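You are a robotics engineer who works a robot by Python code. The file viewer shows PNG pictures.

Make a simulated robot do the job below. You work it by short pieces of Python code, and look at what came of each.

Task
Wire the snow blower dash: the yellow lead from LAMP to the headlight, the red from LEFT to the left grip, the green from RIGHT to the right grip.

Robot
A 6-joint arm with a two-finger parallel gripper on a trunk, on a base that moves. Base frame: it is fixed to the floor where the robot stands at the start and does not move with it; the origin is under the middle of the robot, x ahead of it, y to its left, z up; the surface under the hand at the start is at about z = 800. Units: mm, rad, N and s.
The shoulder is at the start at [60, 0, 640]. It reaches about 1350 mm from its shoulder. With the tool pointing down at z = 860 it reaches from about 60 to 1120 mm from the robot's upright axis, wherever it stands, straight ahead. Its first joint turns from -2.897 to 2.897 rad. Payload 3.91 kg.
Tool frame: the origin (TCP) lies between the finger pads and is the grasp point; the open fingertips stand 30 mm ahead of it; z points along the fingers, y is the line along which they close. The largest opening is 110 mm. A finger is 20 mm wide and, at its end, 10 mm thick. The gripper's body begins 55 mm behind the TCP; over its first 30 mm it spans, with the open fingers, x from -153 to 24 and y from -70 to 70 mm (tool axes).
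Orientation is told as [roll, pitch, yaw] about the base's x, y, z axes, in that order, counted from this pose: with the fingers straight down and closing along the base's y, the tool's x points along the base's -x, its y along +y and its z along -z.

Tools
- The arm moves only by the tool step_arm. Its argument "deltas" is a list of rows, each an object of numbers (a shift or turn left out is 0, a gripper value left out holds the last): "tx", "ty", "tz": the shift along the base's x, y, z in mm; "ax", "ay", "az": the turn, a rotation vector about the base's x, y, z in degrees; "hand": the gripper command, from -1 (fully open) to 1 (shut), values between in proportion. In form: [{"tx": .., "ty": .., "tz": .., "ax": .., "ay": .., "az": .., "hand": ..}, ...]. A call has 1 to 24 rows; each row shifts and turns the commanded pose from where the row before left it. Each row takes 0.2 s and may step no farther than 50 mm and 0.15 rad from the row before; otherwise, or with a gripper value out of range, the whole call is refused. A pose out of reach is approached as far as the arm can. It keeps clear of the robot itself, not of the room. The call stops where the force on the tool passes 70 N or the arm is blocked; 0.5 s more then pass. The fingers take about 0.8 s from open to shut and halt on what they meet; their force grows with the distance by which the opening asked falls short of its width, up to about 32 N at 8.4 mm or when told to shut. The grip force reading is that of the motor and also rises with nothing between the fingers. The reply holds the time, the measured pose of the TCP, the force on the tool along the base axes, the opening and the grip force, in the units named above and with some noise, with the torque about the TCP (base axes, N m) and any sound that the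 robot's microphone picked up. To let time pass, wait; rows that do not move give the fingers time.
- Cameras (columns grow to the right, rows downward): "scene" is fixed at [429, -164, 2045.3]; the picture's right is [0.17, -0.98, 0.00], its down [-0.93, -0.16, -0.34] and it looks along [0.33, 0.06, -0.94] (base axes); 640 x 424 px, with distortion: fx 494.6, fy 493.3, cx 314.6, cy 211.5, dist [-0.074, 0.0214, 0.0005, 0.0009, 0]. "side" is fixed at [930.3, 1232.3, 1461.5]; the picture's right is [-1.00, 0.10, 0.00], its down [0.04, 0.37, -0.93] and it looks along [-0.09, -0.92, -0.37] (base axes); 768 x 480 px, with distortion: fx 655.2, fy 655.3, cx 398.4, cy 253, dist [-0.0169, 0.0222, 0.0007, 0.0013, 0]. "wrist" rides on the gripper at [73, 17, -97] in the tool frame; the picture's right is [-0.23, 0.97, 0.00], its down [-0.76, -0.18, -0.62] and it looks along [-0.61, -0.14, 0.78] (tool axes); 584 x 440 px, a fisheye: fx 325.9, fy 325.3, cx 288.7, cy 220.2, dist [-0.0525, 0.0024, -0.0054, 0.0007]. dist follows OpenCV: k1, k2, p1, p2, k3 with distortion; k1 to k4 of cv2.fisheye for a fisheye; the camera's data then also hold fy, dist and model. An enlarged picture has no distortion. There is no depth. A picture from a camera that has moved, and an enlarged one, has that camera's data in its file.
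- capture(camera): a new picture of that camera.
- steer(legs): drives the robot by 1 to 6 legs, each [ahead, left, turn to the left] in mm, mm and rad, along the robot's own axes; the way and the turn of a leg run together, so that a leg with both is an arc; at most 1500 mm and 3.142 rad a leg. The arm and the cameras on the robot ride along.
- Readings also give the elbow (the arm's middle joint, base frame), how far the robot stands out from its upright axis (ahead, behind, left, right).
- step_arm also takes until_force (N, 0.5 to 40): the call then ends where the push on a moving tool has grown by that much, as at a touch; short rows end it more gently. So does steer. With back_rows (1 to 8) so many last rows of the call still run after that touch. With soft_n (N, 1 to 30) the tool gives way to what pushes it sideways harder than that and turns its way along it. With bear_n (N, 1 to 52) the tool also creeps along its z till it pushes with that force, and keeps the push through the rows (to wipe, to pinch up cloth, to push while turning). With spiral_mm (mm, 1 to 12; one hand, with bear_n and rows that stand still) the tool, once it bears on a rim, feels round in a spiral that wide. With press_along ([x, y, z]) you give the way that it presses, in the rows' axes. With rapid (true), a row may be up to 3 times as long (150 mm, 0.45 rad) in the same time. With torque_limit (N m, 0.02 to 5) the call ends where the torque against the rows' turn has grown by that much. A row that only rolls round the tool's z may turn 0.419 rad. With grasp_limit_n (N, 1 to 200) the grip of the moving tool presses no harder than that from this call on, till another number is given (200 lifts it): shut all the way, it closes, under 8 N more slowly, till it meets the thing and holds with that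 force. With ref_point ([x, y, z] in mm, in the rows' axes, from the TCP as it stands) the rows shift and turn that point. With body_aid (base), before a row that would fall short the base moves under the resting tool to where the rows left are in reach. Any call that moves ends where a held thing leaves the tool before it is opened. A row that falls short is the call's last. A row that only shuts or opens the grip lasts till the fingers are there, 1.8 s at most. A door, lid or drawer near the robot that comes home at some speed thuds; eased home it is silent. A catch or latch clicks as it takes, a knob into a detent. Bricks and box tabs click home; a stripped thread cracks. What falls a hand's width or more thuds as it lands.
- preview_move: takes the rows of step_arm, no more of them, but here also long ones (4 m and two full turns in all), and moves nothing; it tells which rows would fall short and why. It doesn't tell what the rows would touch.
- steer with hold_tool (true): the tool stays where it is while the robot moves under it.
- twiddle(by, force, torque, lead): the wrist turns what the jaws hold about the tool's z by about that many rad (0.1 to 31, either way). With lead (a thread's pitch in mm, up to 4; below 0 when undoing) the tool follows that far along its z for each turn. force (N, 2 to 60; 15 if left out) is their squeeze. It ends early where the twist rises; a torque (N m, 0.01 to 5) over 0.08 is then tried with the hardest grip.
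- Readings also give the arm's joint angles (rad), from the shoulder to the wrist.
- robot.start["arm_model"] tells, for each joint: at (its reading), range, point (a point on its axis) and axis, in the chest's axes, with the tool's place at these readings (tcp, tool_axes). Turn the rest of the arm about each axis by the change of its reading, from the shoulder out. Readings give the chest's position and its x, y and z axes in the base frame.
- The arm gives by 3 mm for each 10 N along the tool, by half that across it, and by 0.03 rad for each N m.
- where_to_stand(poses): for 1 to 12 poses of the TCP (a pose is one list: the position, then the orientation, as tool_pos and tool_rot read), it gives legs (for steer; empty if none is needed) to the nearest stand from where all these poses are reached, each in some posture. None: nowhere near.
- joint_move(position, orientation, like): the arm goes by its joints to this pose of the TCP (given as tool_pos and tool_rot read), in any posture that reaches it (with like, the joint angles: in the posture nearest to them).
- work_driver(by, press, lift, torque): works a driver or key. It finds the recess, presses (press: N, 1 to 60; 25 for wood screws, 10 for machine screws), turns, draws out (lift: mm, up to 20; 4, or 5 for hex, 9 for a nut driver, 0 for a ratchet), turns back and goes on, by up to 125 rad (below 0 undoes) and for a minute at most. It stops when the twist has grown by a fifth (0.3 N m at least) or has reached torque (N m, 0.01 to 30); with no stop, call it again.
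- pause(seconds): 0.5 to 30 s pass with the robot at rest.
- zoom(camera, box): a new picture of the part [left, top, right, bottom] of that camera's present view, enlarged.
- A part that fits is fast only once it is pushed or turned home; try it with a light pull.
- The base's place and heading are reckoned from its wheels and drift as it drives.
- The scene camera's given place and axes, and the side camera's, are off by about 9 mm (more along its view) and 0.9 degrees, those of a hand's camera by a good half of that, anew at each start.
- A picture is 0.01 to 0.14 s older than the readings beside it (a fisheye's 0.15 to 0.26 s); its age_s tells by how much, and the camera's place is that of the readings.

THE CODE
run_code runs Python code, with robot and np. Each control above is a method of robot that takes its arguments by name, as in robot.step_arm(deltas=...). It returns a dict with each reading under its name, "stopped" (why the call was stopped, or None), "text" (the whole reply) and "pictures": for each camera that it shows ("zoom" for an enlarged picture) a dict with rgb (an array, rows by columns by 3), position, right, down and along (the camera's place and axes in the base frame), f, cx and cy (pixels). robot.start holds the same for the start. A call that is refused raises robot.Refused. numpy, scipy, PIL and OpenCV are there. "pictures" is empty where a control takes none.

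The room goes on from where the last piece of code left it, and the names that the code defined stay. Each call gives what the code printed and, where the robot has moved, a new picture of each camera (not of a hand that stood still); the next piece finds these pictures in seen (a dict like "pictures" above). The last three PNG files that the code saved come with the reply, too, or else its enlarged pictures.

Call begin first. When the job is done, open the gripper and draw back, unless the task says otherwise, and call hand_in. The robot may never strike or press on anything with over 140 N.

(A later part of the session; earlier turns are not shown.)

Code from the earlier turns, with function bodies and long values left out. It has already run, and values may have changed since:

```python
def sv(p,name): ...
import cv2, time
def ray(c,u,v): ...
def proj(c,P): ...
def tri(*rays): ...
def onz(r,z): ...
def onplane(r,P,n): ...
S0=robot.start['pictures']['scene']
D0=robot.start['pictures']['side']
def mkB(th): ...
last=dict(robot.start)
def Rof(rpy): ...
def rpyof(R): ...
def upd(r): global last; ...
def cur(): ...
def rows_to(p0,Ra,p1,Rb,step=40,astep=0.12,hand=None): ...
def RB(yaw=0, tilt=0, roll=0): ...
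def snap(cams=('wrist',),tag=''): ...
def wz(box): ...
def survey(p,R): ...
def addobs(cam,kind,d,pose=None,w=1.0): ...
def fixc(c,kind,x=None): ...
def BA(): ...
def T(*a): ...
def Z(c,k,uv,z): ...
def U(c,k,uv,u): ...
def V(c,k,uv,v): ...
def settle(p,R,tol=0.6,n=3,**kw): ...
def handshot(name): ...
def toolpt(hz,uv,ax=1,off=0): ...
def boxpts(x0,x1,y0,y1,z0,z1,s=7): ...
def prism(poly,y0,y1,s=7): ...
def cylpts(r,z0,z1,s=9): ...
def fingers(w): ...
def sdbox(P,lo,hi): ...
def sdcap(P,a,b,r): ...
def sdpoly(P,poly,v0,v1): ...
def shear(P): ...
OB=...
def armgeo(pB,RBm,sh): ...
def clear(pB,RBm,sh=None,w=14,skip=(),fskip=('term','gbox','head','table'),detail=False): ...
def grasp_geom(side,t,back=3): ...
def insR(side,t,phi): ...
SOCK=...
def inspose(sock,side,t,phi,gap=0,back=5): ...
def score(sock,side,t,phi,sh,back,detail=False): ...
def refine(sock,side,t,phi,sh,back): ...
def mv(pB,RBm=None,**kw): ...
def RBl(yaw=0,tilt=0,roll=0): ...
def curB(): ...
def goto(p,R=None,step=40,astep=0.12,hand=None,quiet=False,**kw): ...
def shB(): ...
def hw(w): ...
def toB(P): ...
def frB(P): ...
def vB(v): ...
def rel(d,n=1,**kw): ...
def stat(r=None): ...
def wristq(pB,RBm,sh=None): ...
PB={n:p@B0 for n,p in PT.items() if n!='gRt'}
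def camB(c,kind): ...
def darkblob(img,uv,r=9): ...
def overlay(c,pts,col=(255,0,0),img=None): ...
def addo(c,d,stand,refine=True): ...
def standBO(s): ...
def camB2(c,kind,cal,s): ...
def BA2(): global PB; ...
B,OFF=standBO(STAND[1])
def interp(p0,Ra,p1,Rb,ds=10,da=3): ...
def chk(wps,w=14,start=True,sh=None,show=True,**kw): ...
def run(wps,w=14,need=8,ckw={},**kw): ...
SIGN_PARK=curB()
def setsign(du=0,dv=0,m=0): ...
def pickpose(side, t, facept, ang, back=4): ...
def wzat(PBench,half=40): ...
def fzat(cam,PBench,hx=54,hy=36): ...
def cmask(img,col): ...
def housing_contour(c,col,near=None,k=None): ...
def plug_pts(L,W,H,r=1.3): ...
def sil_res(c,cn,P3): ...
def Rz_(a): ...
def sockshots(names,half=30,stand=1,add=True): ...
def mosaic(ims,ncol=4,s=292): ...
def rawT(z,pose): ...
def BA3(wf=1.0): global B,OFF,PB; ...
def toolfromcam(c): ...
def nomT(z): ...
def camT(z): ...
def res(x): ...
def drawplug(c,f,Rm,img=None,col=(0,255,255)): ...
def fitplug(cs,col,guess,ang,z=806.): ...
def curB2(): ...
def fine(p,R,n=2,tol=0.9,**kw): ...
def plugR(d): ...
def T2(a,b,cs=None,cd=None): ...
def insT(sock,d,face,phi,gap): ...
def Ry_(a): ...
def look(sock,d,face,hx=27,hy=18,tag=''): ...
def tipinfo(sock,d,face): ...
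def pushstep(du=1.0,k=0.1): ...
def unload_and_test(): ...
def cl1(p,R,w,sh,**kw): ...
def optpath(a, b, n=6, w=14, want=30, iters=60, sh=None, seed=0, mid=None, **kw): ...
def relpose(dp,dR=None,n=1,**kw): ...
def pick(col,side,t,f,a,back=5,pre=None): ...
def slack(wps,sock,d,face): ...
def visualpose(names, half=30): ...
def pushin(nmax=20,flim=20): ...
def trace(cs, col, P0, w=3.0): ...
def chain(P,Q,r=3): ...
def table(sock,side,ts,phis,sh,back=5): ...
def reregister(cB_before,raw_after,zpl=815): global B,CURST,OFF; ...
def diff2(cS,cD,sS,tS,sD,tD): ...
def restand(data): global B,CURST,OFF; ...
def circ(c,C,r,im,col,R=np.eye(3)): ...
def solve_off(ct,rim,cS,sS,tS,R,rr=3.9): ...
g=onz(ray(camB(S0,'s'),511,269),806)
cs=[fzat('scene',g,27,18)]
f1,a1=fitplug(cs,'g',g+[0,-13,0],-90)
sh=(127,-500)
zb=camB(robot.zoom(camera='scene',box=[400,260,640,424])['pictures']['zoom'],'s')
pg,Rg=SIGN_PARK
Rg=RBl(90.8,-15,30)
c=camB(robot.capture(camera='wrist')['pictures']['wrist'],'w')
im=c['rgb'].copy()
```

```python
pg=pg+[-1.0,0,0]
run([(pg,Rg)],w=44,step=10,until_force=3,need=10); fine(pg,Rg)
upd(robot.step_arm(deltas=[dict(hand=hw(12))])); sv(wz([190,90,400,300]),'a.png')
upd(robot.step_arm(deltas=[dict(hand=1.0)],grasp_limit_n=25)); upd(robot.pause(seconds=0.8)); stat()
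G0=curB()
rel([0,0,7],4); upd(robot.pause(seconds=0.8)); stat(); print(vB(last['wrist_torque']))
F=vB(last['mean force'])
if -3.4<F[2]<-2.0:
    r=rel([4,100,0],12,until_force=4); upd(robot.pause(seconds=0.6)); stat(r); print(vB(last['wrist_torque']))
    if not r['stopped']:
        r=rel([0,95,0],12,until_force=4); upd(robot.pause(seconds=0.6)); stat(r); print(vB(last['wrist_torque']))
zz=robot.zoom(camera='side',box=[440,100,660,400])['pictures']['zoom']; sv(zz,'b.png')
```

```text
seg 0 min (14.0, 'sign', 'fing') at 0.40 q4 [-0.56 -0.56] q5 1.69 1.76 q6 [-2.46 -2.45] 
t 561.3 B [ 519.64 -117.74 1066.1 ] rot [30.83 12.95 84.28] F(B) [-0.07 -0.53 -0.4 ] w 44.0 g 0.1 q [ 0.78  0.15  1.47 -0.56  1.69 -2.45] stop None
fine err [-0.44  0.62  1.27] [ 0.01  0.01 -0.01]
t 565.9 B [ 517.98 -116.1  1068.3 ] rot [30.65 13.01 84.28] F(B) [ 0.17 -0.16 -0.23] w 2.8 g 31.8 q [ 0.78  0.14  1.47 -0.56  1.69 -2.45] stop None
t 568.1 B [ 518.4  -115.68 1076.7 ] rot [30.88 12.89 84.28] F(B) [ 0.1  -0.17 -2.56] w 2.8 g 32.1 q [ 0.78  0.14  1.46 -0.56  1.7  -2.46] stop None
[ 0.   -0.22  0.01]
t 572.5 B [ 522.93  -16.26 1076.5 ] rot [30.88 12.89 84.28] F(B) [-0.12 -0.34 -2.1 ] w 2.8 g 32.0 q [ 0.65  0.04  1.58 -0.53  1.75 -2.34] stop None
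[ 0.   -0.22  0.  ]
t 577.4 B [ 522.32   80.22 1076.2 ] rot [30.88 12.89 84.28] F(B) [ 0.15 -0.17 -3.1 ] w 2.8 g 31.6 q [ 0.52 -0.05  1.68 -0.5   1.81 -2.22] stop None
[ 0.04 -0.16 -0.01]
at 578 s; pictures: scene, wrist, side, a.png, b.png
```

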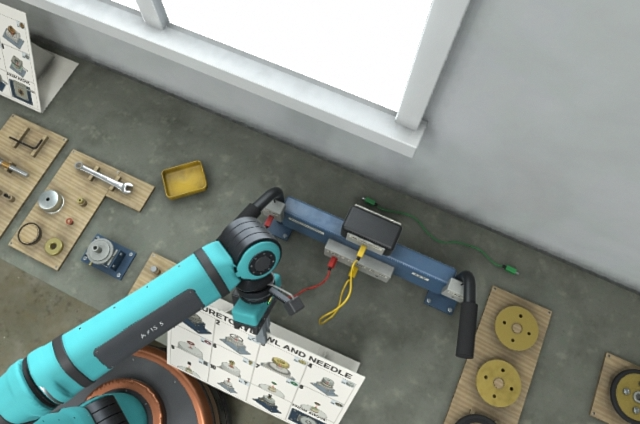

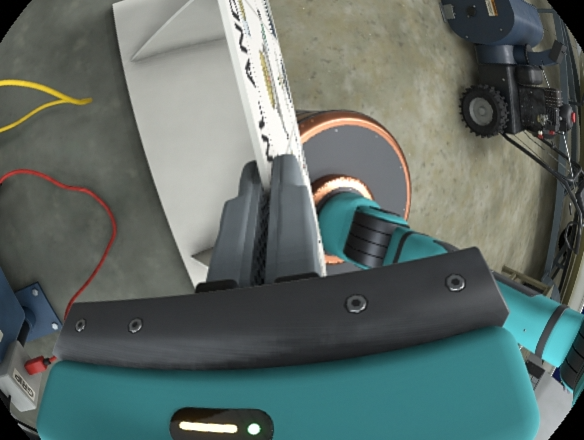

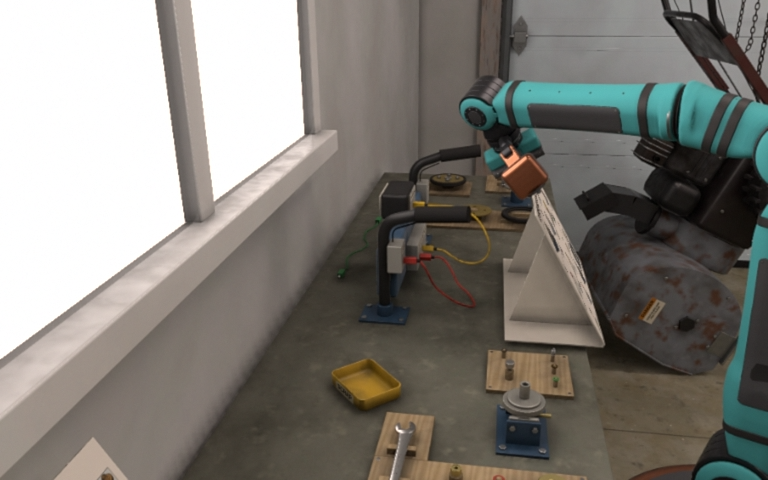

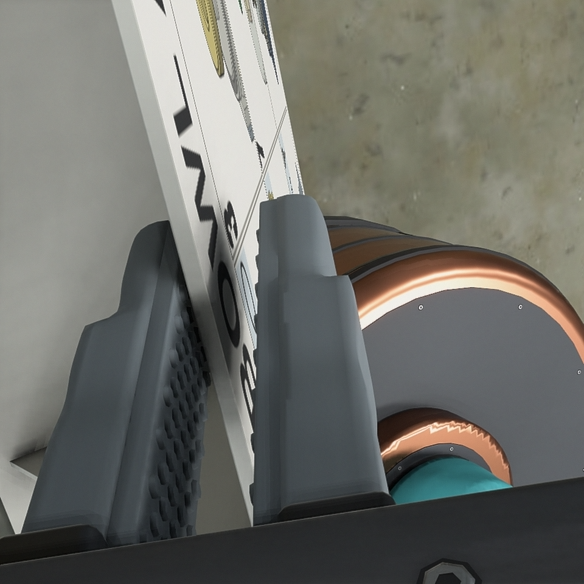

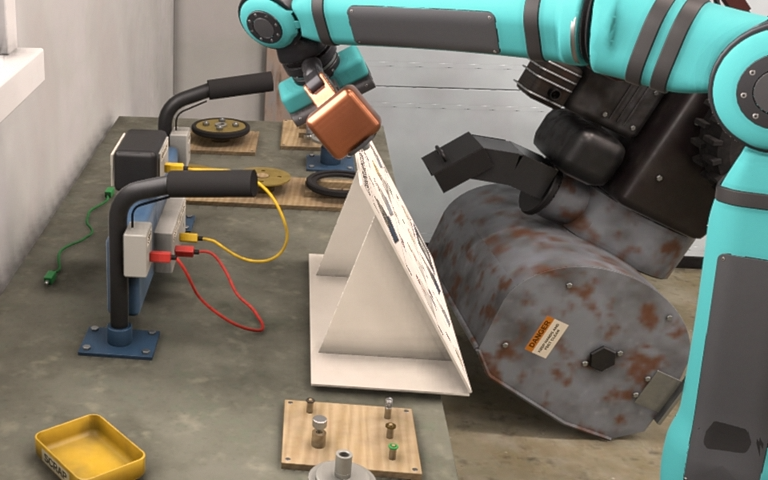

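```python
def setdown():
    rel([0,0,-4],3)
    for i in range(9):
        rel([0,0,-1.0],1); upd(robot.pause(seconds=0.6)); f=vB(last['mean force']); print(curB()[0],f,vB(last['wrist_torque']))
        if f[2]>-1.0: break
    out=curB()
    upd(robot.step_arm(deltas=[dict(hand=hw(8)),dict(hand=hw(14)),dict(hand=hw(22))])); upd(robot.pause(seconds=1)); stat()
    return out
SIGN_PARK2=setdown()
p,R=curB(); mv(p-R[:,2]*55,R,step=15)
setsign(-86,196)
run([([570,100,1160],RBl(60,0,0)),([500,50,1230],RBl(-20,5,0)),([330,0,1250],RBl(-60,15,0))],w=60,hand=-1,need=15,step=25)
upd(robot.pause(seconds=0.6)); cF=camB(robot.capture(camera='wrist')['pictures']['wrist'],'w'); im=cF['rgb'].copy()
for v0 in(-520,):
    P=np.array([(65+305*np.cos(a),v0+305*np.sin(a),0) for a in np.linspace(0,6.29,60)]); cv2.polylines(im,[proj(cF,P).round().astype(np.int32)],True,(255,0,0),1)
sv(im,'a.png')
```

```text
[ 522.61   80.71 1072.  ] [ 0.    0.19 -2.67] [ 0.05 -0.19  0.01]
[ 522.69   79.18 1071.  ] [-0.07 -0.24 -2.81] [-0.02 -0.17  0.02]
[ 522.88   79.23 1069.8 ] [ 0.27  0.03 -2.73] [ 0.04 -0.16  0.01]
[ 522.66   79.69 1069.1 ] [ 0.   -0.06 -2.9 ] [ 0.01 -0.17 -0.03]
[ 523.07   79.69 1068.4 ] [-0.98  0.46  0.69] [-0.   -0.11 -0.01]
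t 587.4 B [ 521.6    79.42 1066.9 ] rot [31.23 12.83 84.4 ] F(B) [-0.11 -0.19  0.  ] w 21.6 g 0.1 q [ 0.52 -0.05  1.69 -0.5   1.8  -2.21] stop None
t 588.7 B [ 550.14   93.01 1112.2 ] rot [31.17 12.72 84.28] F(B) [-0.32  0.44  0.1 ] w 21.6 g 0.0 q [ 0.48 -0.02  1.58 -0.5   1.9  -2.21] stop None
seg 0 min (33.4, 'sign', 'fing') at 0.00 q4 [-0.5  0. ] q5 1.73 1.89 q6 [-2.22 -1.67] 
seg 1 min (67.4, 'sign', 'fing') at 0.00 q4 [-0.    0.04] q5 1.73 1.78 q6 [-1.67 -0.43] 
seg 2 min (137.2, 'sign', 'fing') at 0.00 q4 [0.04 0.02] q5 1.64 1.78 q6 [-0.43 -0.07] 
t 595.5 B [ 329.9     2.01 1247.9 ] rot [ -0.11 -14.84 -74.14] F(B) [-0.24  0.15  1.  ] w 109.9 g 0.1 q [ 1.13 -0.24  1.48  0.02  1.64 -0.07] stop None
at 596 s; pictures: scene, wrist, side, a.png
```

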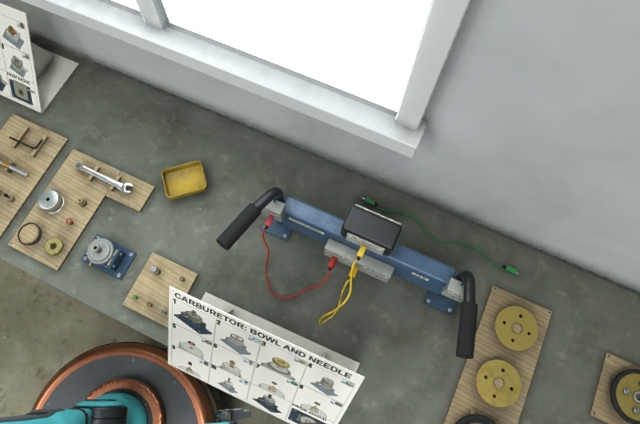

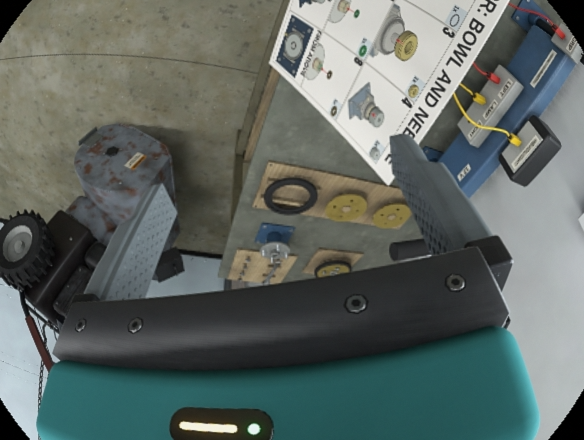

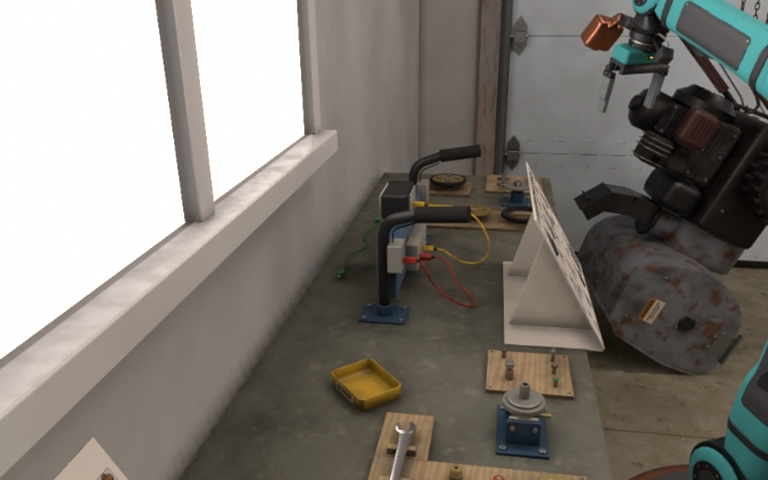

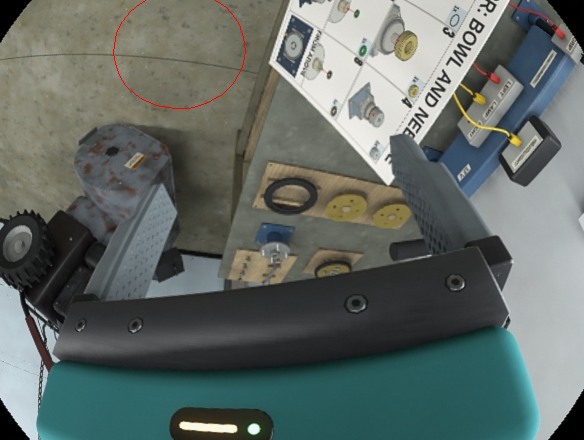

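```python
print('blower sticker',tri(ray(cF,133,161),ray(camB(D0,'d'),652,311)),'nut',tri(ray(cF,113,152),ray(camB(D0,'d'),686,324)))
print('bench leg',onz(ray(cF,240,160),0),onz(ray(cF,237,185),0))
run([([470,400,1260],RBl(0,10))],w=110,need=50,step=30)
print(last['stands out'], toB([*last['robot x, y, heading'][:2],0]), np.degrees(last['robot x, y, heading'][2]-np.arctan2(B[1,0],B[0,0])))
```

```text
blower sticker (array([ -28.91, -933.68,  292.61]), array([7.41, 7.41])) nut (array([-155.71, -942.14,  240.83]), array([0.24, 0.24]))
bench leg [  483.25 -1101.3      0.  ] [  504.92 -1302.97     0.  ]
seg 0 min (176.6, 'sign', 'fing') at 0.60 q4 [0.02 0.01] q5 1.64 1.79 q6 [-0.07 -0.04] 
t 600.3 B [ 469.32  400.89 1263.1 ] rot [ -0.17 -10.49 -14.15] F(B) [ 0.58 -0.27  0.7 ] w 109.9 g 0.1 q [ 0.05 -0.39  1.55  0.01  1.79 -0.04] stop None
[544.0, 305.0, 305.0, 305.0] [ 64.45 415.15   0.  ] 0.2278126247444526
at 600 s; pictures: scene, wrist, side
```

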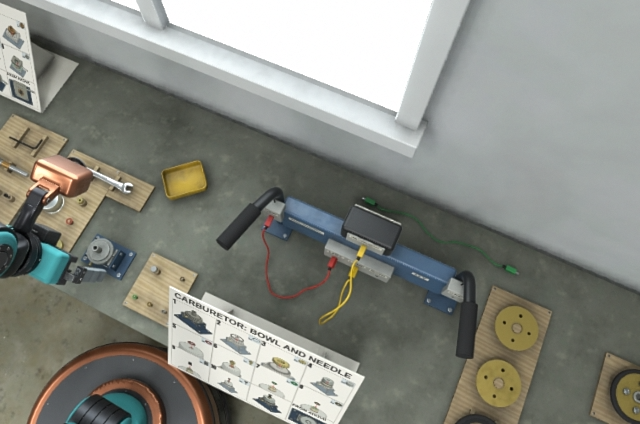

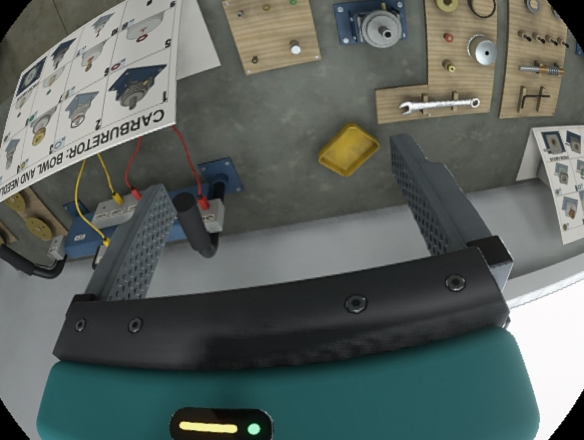

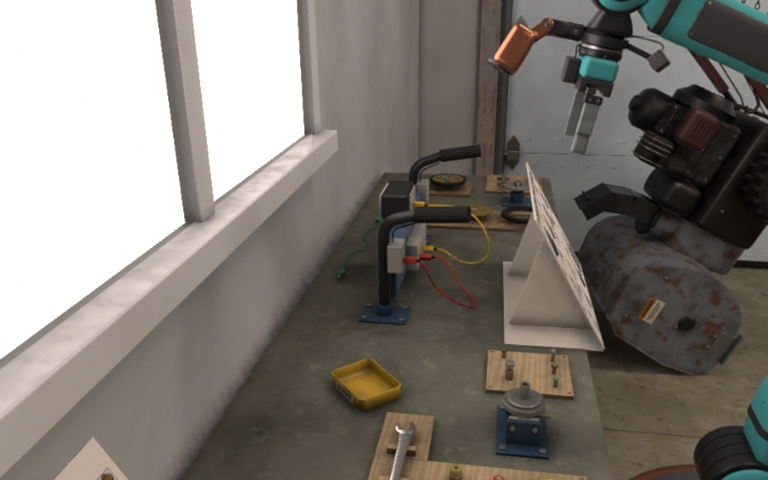

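```python
r=upd(robot.steer(legs=[[-12,-450,0],[0,-445,0]])); print(r['text']); print(shB())
run([([660,-300,1220],RBl(0,8))],w=110,need=50,step=30)
upd(robot.pause(seconds=0.6)); zr=wz([150,0,500,220]); sv(overlay(camB(zr,'w'),{n:PB[n] for n in('bRi','bRo','GR','RIGHT','bLi')}),'a.png')
```

```text
time_s: 605.4
tool_pos: [334.9, -597.0, 1261.9]
tool_rot: [-0.001, -0.183, -0.231]
contact_force: [0.1, -0.4, 0.7]
wrist_torque: [-0.04, 0.0, 0.0]
gripper_width: 109.9
grip_force: 0.0
joint angles: [0.049, -0.386, 0.0, 1.552, 0.007, 1.791, -0.044]
elbow: [-168.9, -453.0, 1208.9]
robot x, y, heading: [-56.1, -492.7, -0.229]
stands out: [544.0, 305.0, 305.0, 305.0]
chest position: [4.4, -504.2, 638.8]
chest axes: [[0.974, -0.2266, -0.001], [0.2266, 0.974, -0.0002], [0.001, -0.0001, 1.0]]
[ 125.29 -490.05]
seg 0 min (129.8, 'handleR', 'fing') at 0.93 q4 [ 0.01 -0.05] q5 1.71 1.79 q6 [-0.04  0.35] 
t 608.5 B [ 659.46 -300.92 1217.9 ] rot [ -0.11  -8.25 -13.92] F(B) [-0.49  1.11 -0.3 ] w 109.9 g 0.1 q [-0.34 -0.04  1.35 -0.05  1.7   0.35] stop None
at 609 s; pictures: scene, wrist, side, a.png
```

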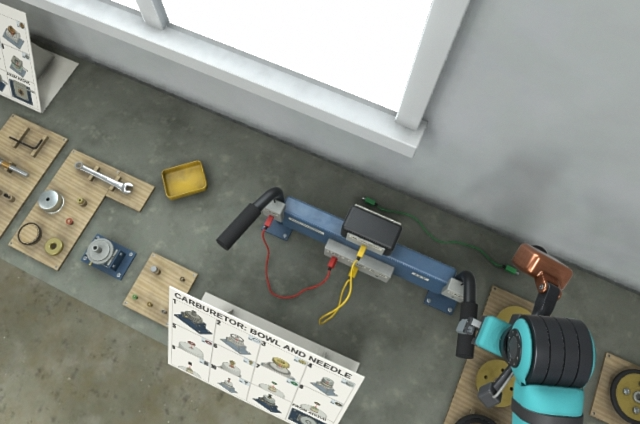

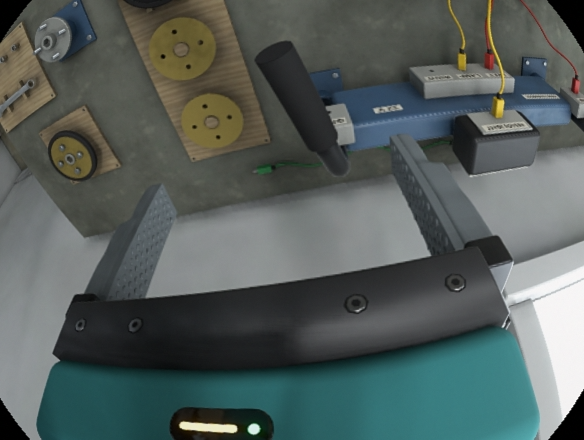

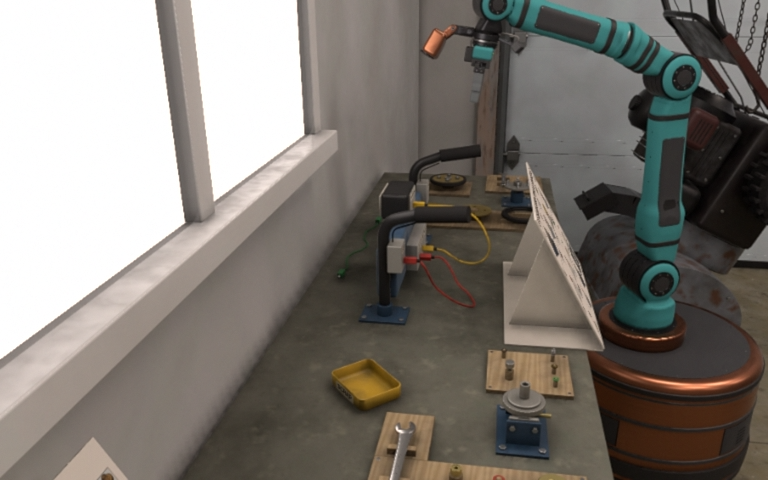

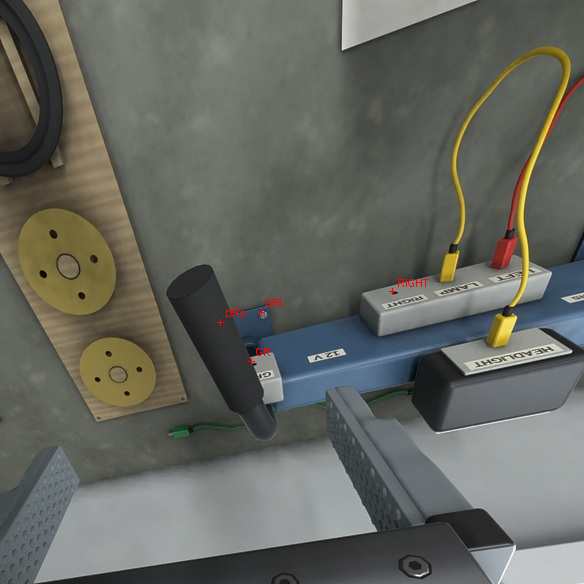

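```python
data=[]
for p,R,ns in [([680,-190,1130],RBl(0,8),['GR','RIGHT']),([700,-150,1060],RBl(0,15),['GR','RIGHT']),([690,-200,1120],RBl(-20,10),['GR','RIGHT'])]:
    run([(p,R)],w=110,need=20); data+=sockshots(ns)
sv(mosaic([o[3] for o in data],3),'a.png')
restand(data); print(shB())
```

```text
seg 0 min (45.4, 'handleR', 'fing') at 1.00 q4 [-0.05 -0.07] q5 1.55 1.7 q6 [0.35 0.52] 
t 610.4 B [ 678.21 -189.56 1131.  ] rot [  0.    -7.96 -14.55] F(B) [-0.07 -0.12 -0.5 ] w 109.9 g 0.1 q [-0.5   0.03  1.44 -0.07  1.55  0.53] stop None
GR err mm [3.01 4.59]
RIGHT err mm [1.92 3.86]
seg 0 min (36.8, 'handleR', 'fing') at 0.56 q4 [-0.07 -0.15] q5 1.32 1.55 q6 [0.52 0.6 ] 
t 612.1 B [ 703.62 -149.22 1059.7 ] rot [ -0.29 -15.07 -13.98] F(B) [-0.27  0.24 -0.3 ] w 109.9 g 0.1 q [-0.56  0.05  1.55 -0.15  1.32  0.6 ] stop None
GR err mm [2.17 3.16]
RIGHT err mm [1.1  1.39]
seg 0 min (27.7, 'handleR', 'fing') at 0.67 q4 [-0.15 -0.13] q5 1.32 1.54 q6 [0.6  0.86] 
t 614.1 B [ 688.85 -201.93 1121.6 ] rot [  0.11 -10.03 -34.15] F(B) [-0.56 -0.66  0.4 ] w 109.9 g 0.0 q [-0.5   0.03  1.45 -0.13  1.54  0.86] stop None
GR err mm [3.38 3.18]
RIGHT err mm [3.21 2.38]
[4.93 8.98 0.58] -> [7.87 9.33 1.01] [-0.21 -1.09 -0.53 -0.57  1.38 -0.04  0.28  1.52  0.23 -0.59 -0.58  0.48  0.86]
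[ 120.45 -485.59]
at 615 s; pictures: scene, wrist, side, a.png
```

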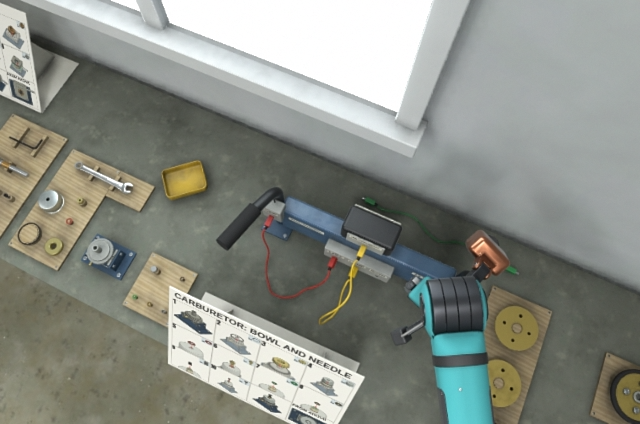

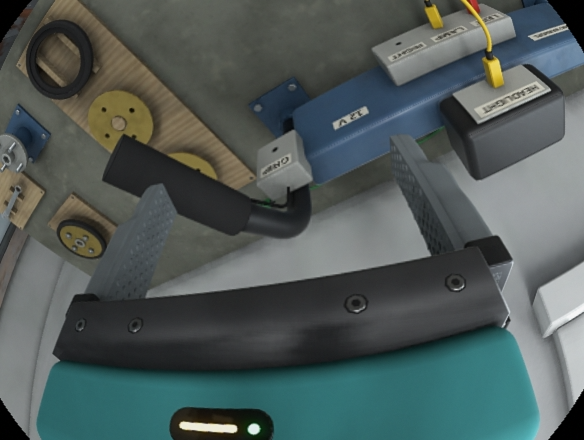

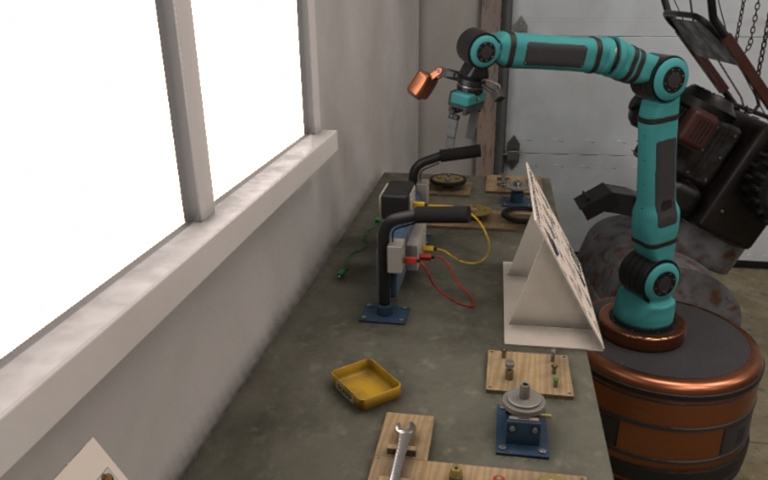

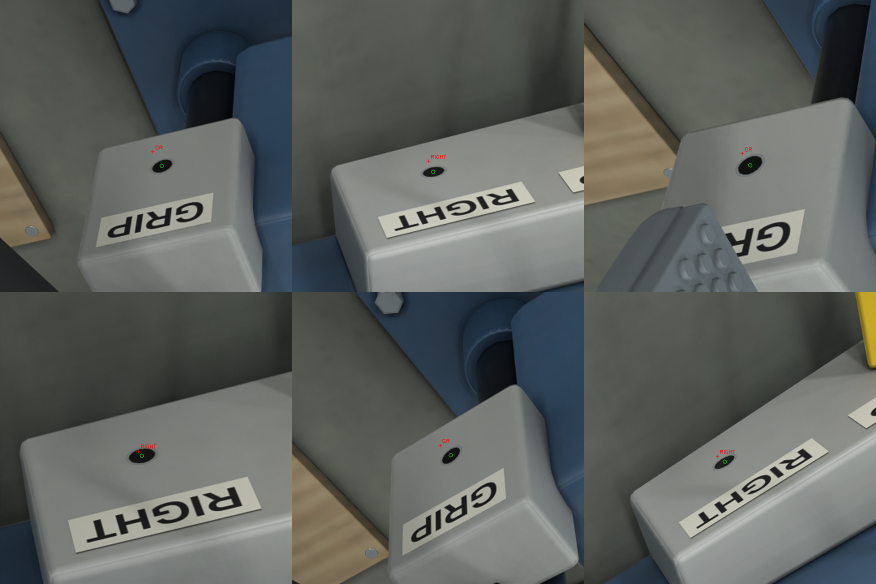

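```python
SOCK['GR'][2]=932.2; SOCK['GL'][2]=932.5
pR,RR=pickpose('B',16,f1,a1,5); print(pR,clear(pR,RR,shB(),w=30,detail=True))
run([([690,-250,1170],RBl(0,5)),([760,-440,1170],RBl(80,0)),([900,-450,1080],RR),([925,-420,930],RR),(pR+[-3,0,40],RR)],w=32,hand=hw(30),need=15,step=20)
upd(robot.pause(seconds=0.6)); c1=wzat(f1+[0,12,0],50)
f1,a1=fitplug([c1],'g',f1,a1); sv(drawplug(c1,f1,Rz_(a1)),'a.png')
```

```text
[ 939.71 -385.54  832.09] [(18.2, 'wall', 'palm'), (24.3, 'boardR', 'fing'), (38.6, 'handleR', 'fore'), (47.4, 'table', 'copper')]
seg 0 min (55.5, 'handleR', 'fing') at 0.00 q4 [-0.13 -0.03] q5 1.54 1.67 q6 [0.86 0.4 ] 
seg 1 min (75.8, 'handleR', 'fing') at 0.04 q4 [-0.03 -0.  ] q5 1.67 1.77 q6 [ 0.4  -1.33] 
seg 2 min (58.0, 'wall', 'palm') at 1.00 q4 [ 0.   -0.28] q5 1.7 1.77 q6 [-1.33 -1.44] 
seg 3 min (33.0, 'wall', 'palm') at 1.00 q4 [-0.28 -0.28] q5 1.47 1.7 q6 [-1.44 -1.34] 
seg 4 min (21.2, 'wall', 'palm') at 1.00 q4 [-0.28 -0.28] q5 1.4 1.47 q6 [-1.34 -1.28] 
t 624.9 B [ 937.51 -386.24  872.3 ] rot [ 0.06 15.58 73.97] F(B) [ 0.39 -0.32 -0.5 ] w 29.7 g 0.2 q [-0.18  0.43  1.38 -0.27  1.4  -1.29] stop None
plug [ 939.41 -406.68  -92.39] rms 0.25281059231417163
at 625 s; pictures: scene, wrist, side, a.png
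```

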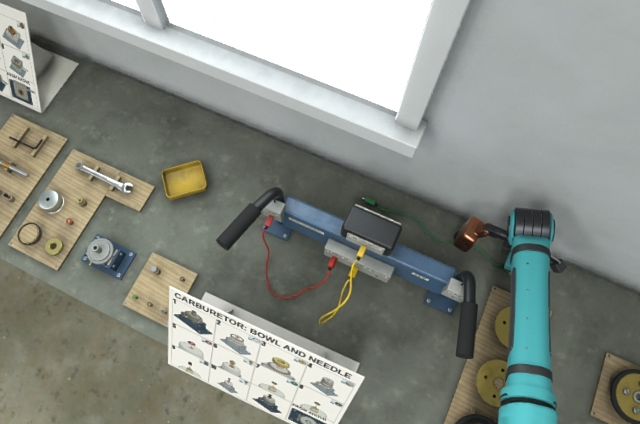

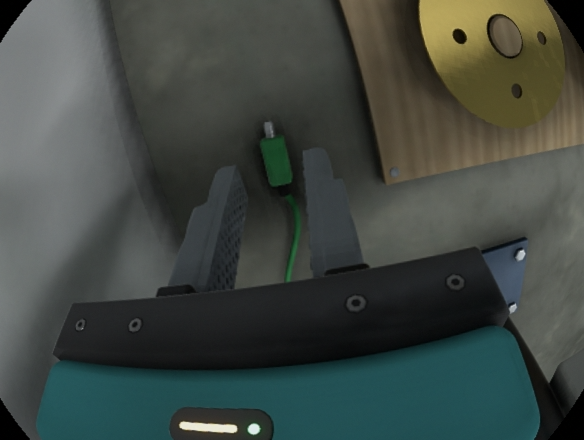

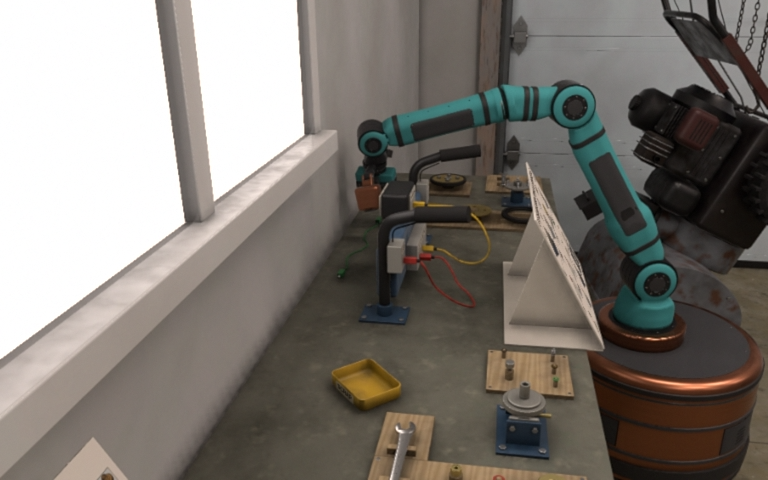

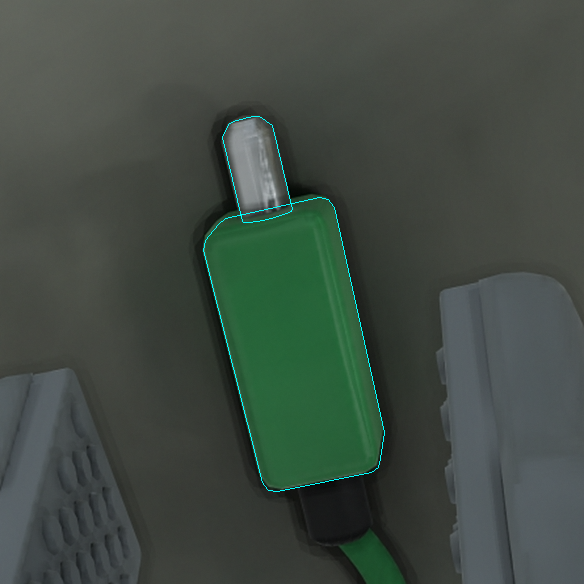

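```python
pR,RR=pickpose('B',16,f1,a1,5)
run([(pR+[0,0,18],RR)],w=30,step=10,grasp_limit_n=200)
d,face,h=pick('g','B',16,f1,a1,5); print(d,face)
```

```text
seg 0 min (17.6, 'wall', 'palm') at 1.00 q4 [-0.27 -0.28] q5 1.36 1.39 q6 [-1.29 -1.27] 
t 626.5 B [ 940.85 -383.46  850.4 ] rot [-0.11 15.99 73.85] F(B) [-0.81 -0.92  0.1 ] w 29.7 g 0.1 q [-0.18  0.44  1.41 -0.28  1.36 -1.27] stop None
plug [ 939.39 -406.39  -92.27] rms 0.2677326757394095
clear [(17.7, 'wall', 'palm'), (24.9, 'boardR', 'fing')]
t 630.7 B [ 939.24 -384.06  831.7 ] rot [-0.11 15.99 73.85] F(B) [ 0.53 -1.31  1.9 ] w 29.7 g 0.1 q [-0.18  0.45  1.44 -0.28  1.33 -1.26] stop stopped in row 10: the force on the tool changed by as much as was asked; the commanded pose now lies on the row's line, as far along as the tool got
fingertip low [805.8  800.26 805.86 800.33]
t 633.6 B [ 939.25 -381.59  832.4 ] rot [ 0.   16.1  73.85] F(B) [-0.43 -0.39  1.1 ] w 11.7 g 32.2 q [-0.18  0.45  1.43 -0.28  1.34 -1.26] stop None
[0.96 0.   0.28] [14.8   0.   31.39]
at 635 s; pictures: scene, wrist, side, a.png
```

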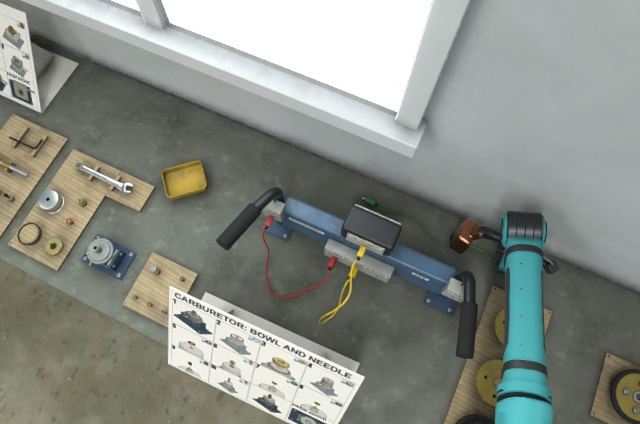

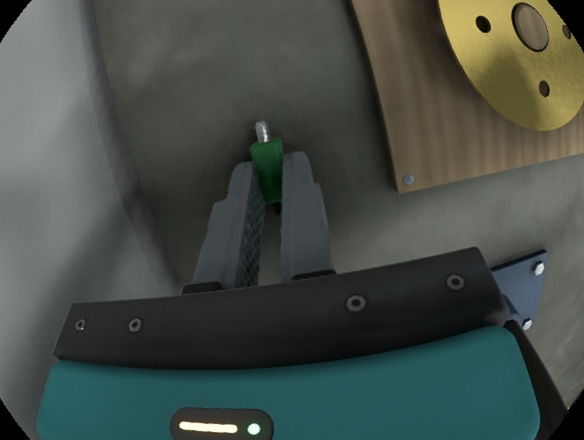

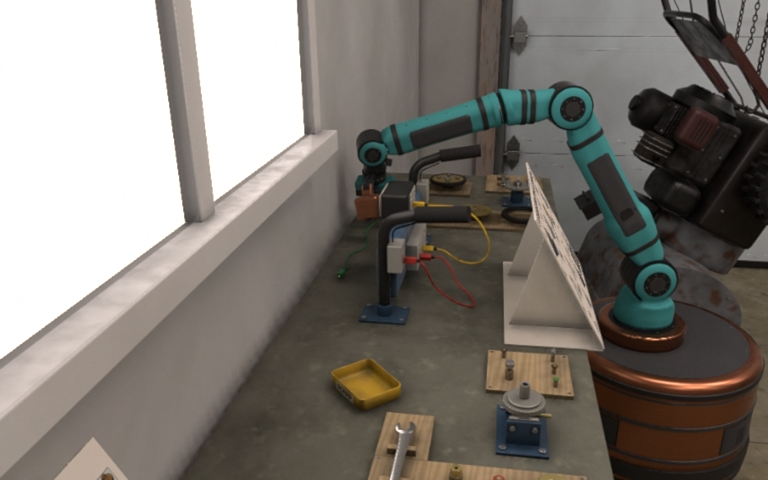

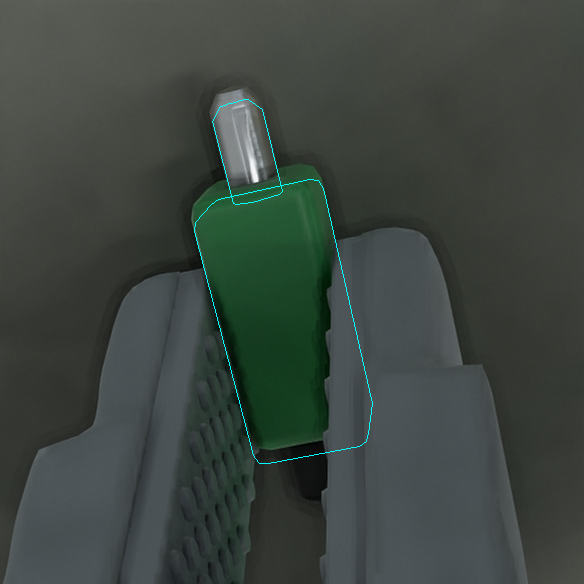

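```python
face=face+d*1.3
RL=Ry_(-15)@RR
run([([932,-380,900],RR),([920,-370,1020],RL),([915,-330,1160],RL),([910,-300,1305],RL)],w=13,need=12,step=15)
upd(robot.pause(seconds=1.5))
sv(camB(robot.zoom(camera='side',box=[260,20,500,300])['pictures']['zoom'],'d'),'a.png')
```

```text
seg 0 min (18.6, 'wall', 'palm') at 0.00 q4 [-0.28 -0.27] q5 1.36 1.44 q6 [-1.26 -1.28] 
seg 1 min (25.9, 'wall', 'palm') at 0.00 q4 [-0.27 -0.34] q5 1.35 1.44 q6 [-1.28 -1.22] 
seg 2 min (52.2, 'wall', 'palm') at 0.00 q4 [-0.34 -0.34] q5 1.35 1.64 q6 [-1.22 -1.26] 
seg 3 out of reach
Traceback (most recent call last):
  File "code95", line 4, in <module>
    run([([932,-380,900],RR),([920,-370,1020],RL),([915,-330,1160],RL),([910,-300,1305],RL)],w=13,need=12,step=15)
    ~~~^^^^^^^^^^^^^^^^^^^^^^^^^^^^^^^^^^^^^^^^^^^^^^^^^^^^^^^^^^^^^^^^^^^^^^^^^^^^^^^^^^^^^^^^^^^^^^^^^^^^^^^^^^^
  File "code25", line 19, in run
    if c<need: raise RuntimeError('path check failed %s'%c)
               ^^^^^^^^^^^^^^^^^^^^^^^^^^^^^^^^^^^^^^^^^^^^
RuntimeError: path check failed -999
at 635 s; pictures: none, as the robot has not moved
```

```python
RL=Ry_(-20)@RR
run([([932,-380,900],RR),([925,-375,1020],RL),([915,-360,1160],RL),([900,-370,1305],RL)],w=13,need=12,step=15)
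upd(robot.pause(seconds=1.5))
sv(camB(robot.zoom(camera='side',box=[260,20,500,300])['pictures']['zoom'],'d'),'a.png')
```

```text
seg 0 min (18.6, 'wall', 'palm') at 0.00 q4 [-0.28 -0.27] q5 1.36 1.44 q6 [-1.26 -1.28] 
seg 1 min (25.9, 'wall', 'palm') at 0.00 q4 [-0.27 -0.37] q5 1.26 1.44 q6 [-1.28 -1.18] 
seg 2 min (52.5, 'wall', 'palm') at 0.00 q4 [-0.37 -0.35] q5 1.26 1.52 q6 [-1.18 -1.26] 
seg 3 min (62.5, 'wall', 'palm') at 0.00 q4 [-0.35 -0.37] q5 1.52 1.87 q6 [-1.26 -1.4 ] 
t 643.6 B [ 900.82 -370.9  1304.9 ] rot [-20.57  14.04  68.3 ] F(B) [ 0.48 -0.29 -0.5 ] w 11.7 g 32.1 q [-0.23  0.45  0.53 -0.36  1.87 -1.4 ] stop None
at 645 s; pictures: scene, wrist, side, a.png
```

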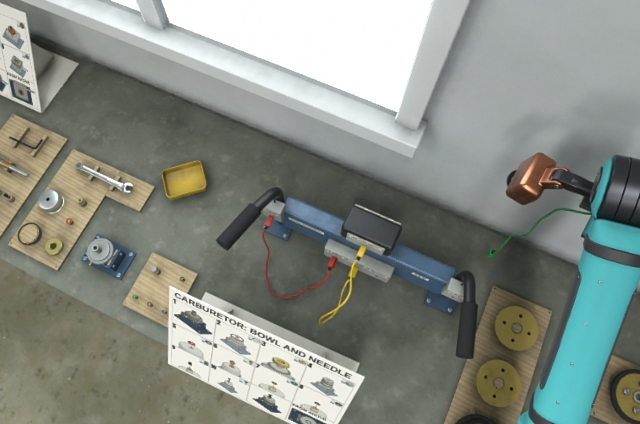

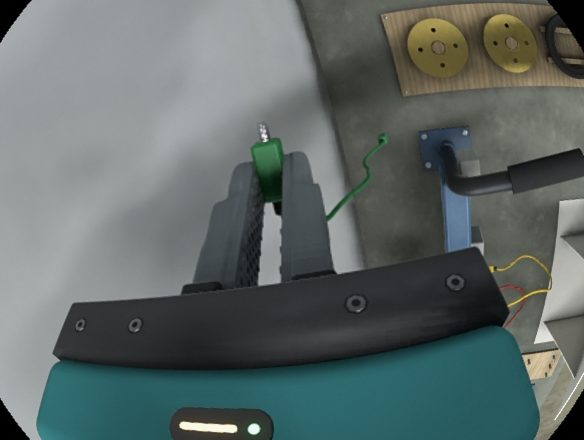

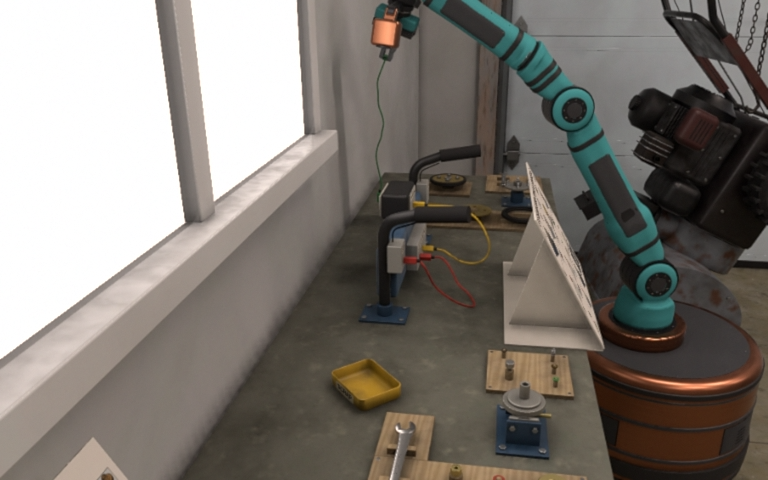

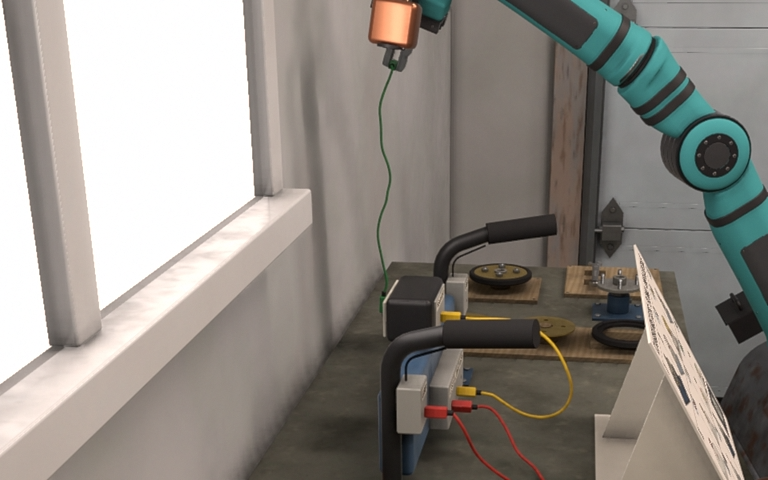

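```python
cw=camB(seen['wrist'],'w'); print(tri(ray(camB(S0,'s'),491,253),ray(cw,383,138)),curB()[0])
RC2=Ry_(-12)@Rz_(-80)@insR('B',10,0)
run([([880,-450,1310],RL),([620,-455,1315],RC2),([530,-420,1315],RC2),([515,-370,1305],RC2)],w=13,need=10,step=13)
upd(robot.pause(seconds=3))
pI,RI=insT('RIGHT',d,face,-20,17); print(pI)
wps=[([512,-365,1238],RC2),([545,-305,1190],Ry_(-8)@Rz_(-65)@insR('B',10,0)),([630,-205,1130],Rz_(-42)@insR('B',10,-5)),([718,-120,1070],Rz_(-16)@insR('B',10,-15)),(pI+[4,-8,100],RI),(pI+[0,-4,50],RI),(pI,RI)]
chk(wps,w=13)
sv(camB(robot.zoom(camera='side',box=[400,20,640,300])['pictures']['zoom'],'d'),'a.png')
```

```text
(array([ 918.99, -312.25,  906.09]), array([1.14, 1.14])) [ 900.63 -370.53 1305.1 ]
seg 0 min (77.1, 'wall', 'palm') at 0.00 q4 [-0.36 -0.33] q5 1.79 1.86 q6 [-1.39 -1.47] 
seg 1 min (97.5, 'wall', 'palm') at 0.00 q4 [-0.33 -0.21] q5 1.75 1.8 q6 [-1.47 -1.65] 
seg 2 min (224.9, 'table', 'fore') at 0.00 q4 [-0.21 -0.24] q5 1.8 1.84 q6 [-1.65 -1.54] 
seg 3 min (229.2, 'table', 'fore') at 0.83 q4 [-0.24 -0.26] q5 1.84 1.85 q6 [-1.54 -1.41] 
t 656.4 B [ 515.51 -369.56 1305.4 ] rot [-11.92  11.75  84.05] F(B) [-0.21  0.87 -0.3 ] w 11.7 g 32.1 q [-0.4  -0.24  1.37 -0.26  1.85 -1.41] stop None
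[721.33 -94.99 893.53]
seg 0 min (190.5, 'handleR', 'fing') at 1.00 q4 [-0.26 -0.26] q5 1.73 1.85 q6 [-1.41 -1.36] 
seg 1 min (123.8, 'handleR', 'fing') at 1.00 q4 [-0.26 -0.24] q5 1.67 1.73 q6 [-1.36 -1.53] 
seg 2 min (70.1, 'handleR', 'fing') at 0.87 q4 [-0.24 -0.14] q5 1.53 1.67 q6 [-1.53 -1.85] 
seg 3 min (40.3, 'sign', 'copper') at 1.00 q4 [-0.14  0.05] q5 1.25 1.53 q6 [-1.85 -2.31] 
seg 4 min (14.8, 'sign', 'copper') at 0.38 q4 [0.05 0.18] q5 0.98 1.25 q6 [-2.31 -2.64] 
seg 5 min (30.7, 'sign', 'copper') at 0.00 q4 [0.18 0.19] q5 0.89 0.98 q6 [-2.64 -2.65] 
seg 6 min (19.1, 'ylead', 'palm') at 0.67 q4 [0.19 0.2 ] q5 0.8 0.89 q6 [-2.65 -2.67]
at 661 s; pictures: scene, wrist, side, a.png
```

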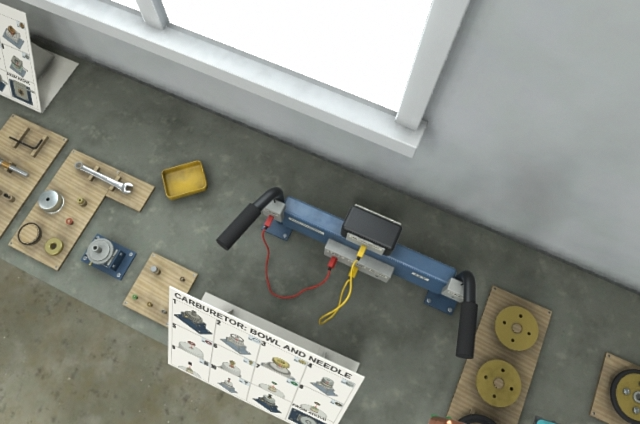

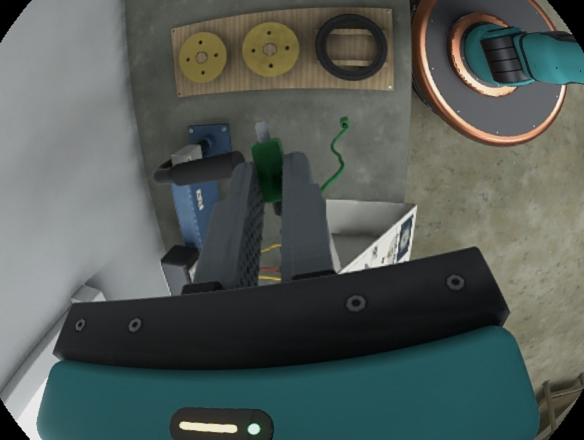

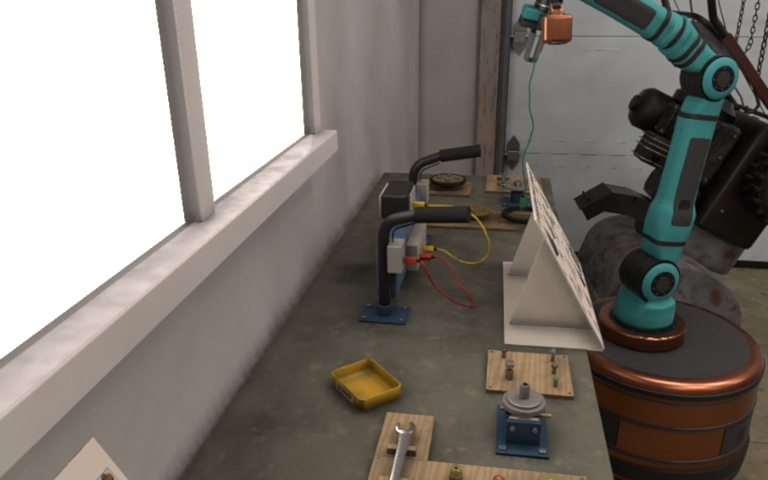

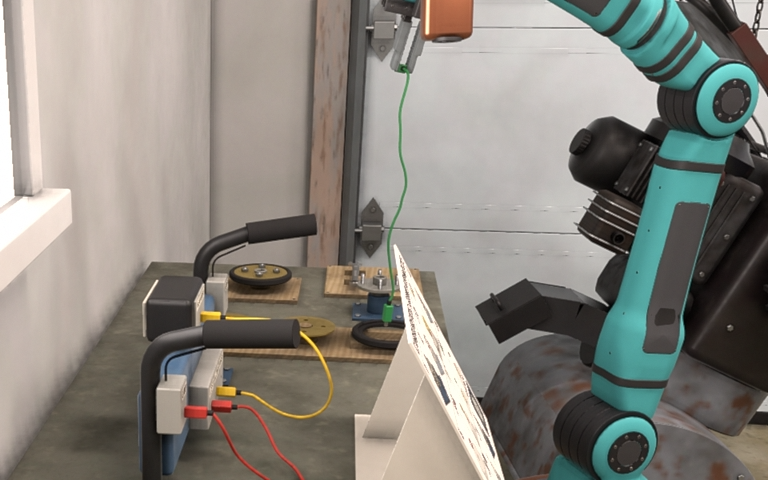

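```python
wps=[([508,-368,1240],RC2),([540,-310,1190],Ry_(-8)@Rz_(-65)@insR('B',10,0)),([635,-210,1130],Rz_(-42)@insR('B',8,-5)),([732,-140,1065],Rz_(-14)@insR('B',8,-15)),(pI+[12,-22,100],RI)]
run(wps,w=13,need=22,step=10)
upd(robot.pause(seconds=1))
sv(camB(robot.zoom(camera='scene',box=[300,220,500,424])['pictures']['zoom'],'s'),'a.png')
```

```text
seg 0 min (195.1, 'handleR', 'fing') at 1.00 q4 [-0.26 -0.26] q5 1.74 1.85 q6 [-1.41 -1.37] 
seg 1 min (127.1, 'handleR', 'fing') at 1.00 q4 [-0.26 -0.24] q5 1.67 1.74 q6 [-1.37 -1.53] 
seg 2 min (65.8, 'handleR', 'fing') at 0.94 q4 [-0.24 -0.11] q5 1.54 1.67 q6 [-1.53 -1.88] 
seg 3 min (48.7, 'sign', 'copper') at 1.00 q4 [-0.11  0.1 ] q5 1.27 1.54 q6 [-1.88 -2.41] 
seg 4 min (29.0, 'sign', 'copper') at 0.38 q4 [0.1  0.19] q5 0.99 1.27 q6 [-2.41 -2.67] 
t 675.4 B [ 732.25 -116.01  993.8 ] rot [-20.74  14.78 160.66] F(B) [0.41 0.41 0.  ] w 11.7 g 32.1 q [-0.49  0.07  1.68  0.19  0.99 -2.66] stop None
at 676 s; pictures: scene, wrist, side, a.png
```

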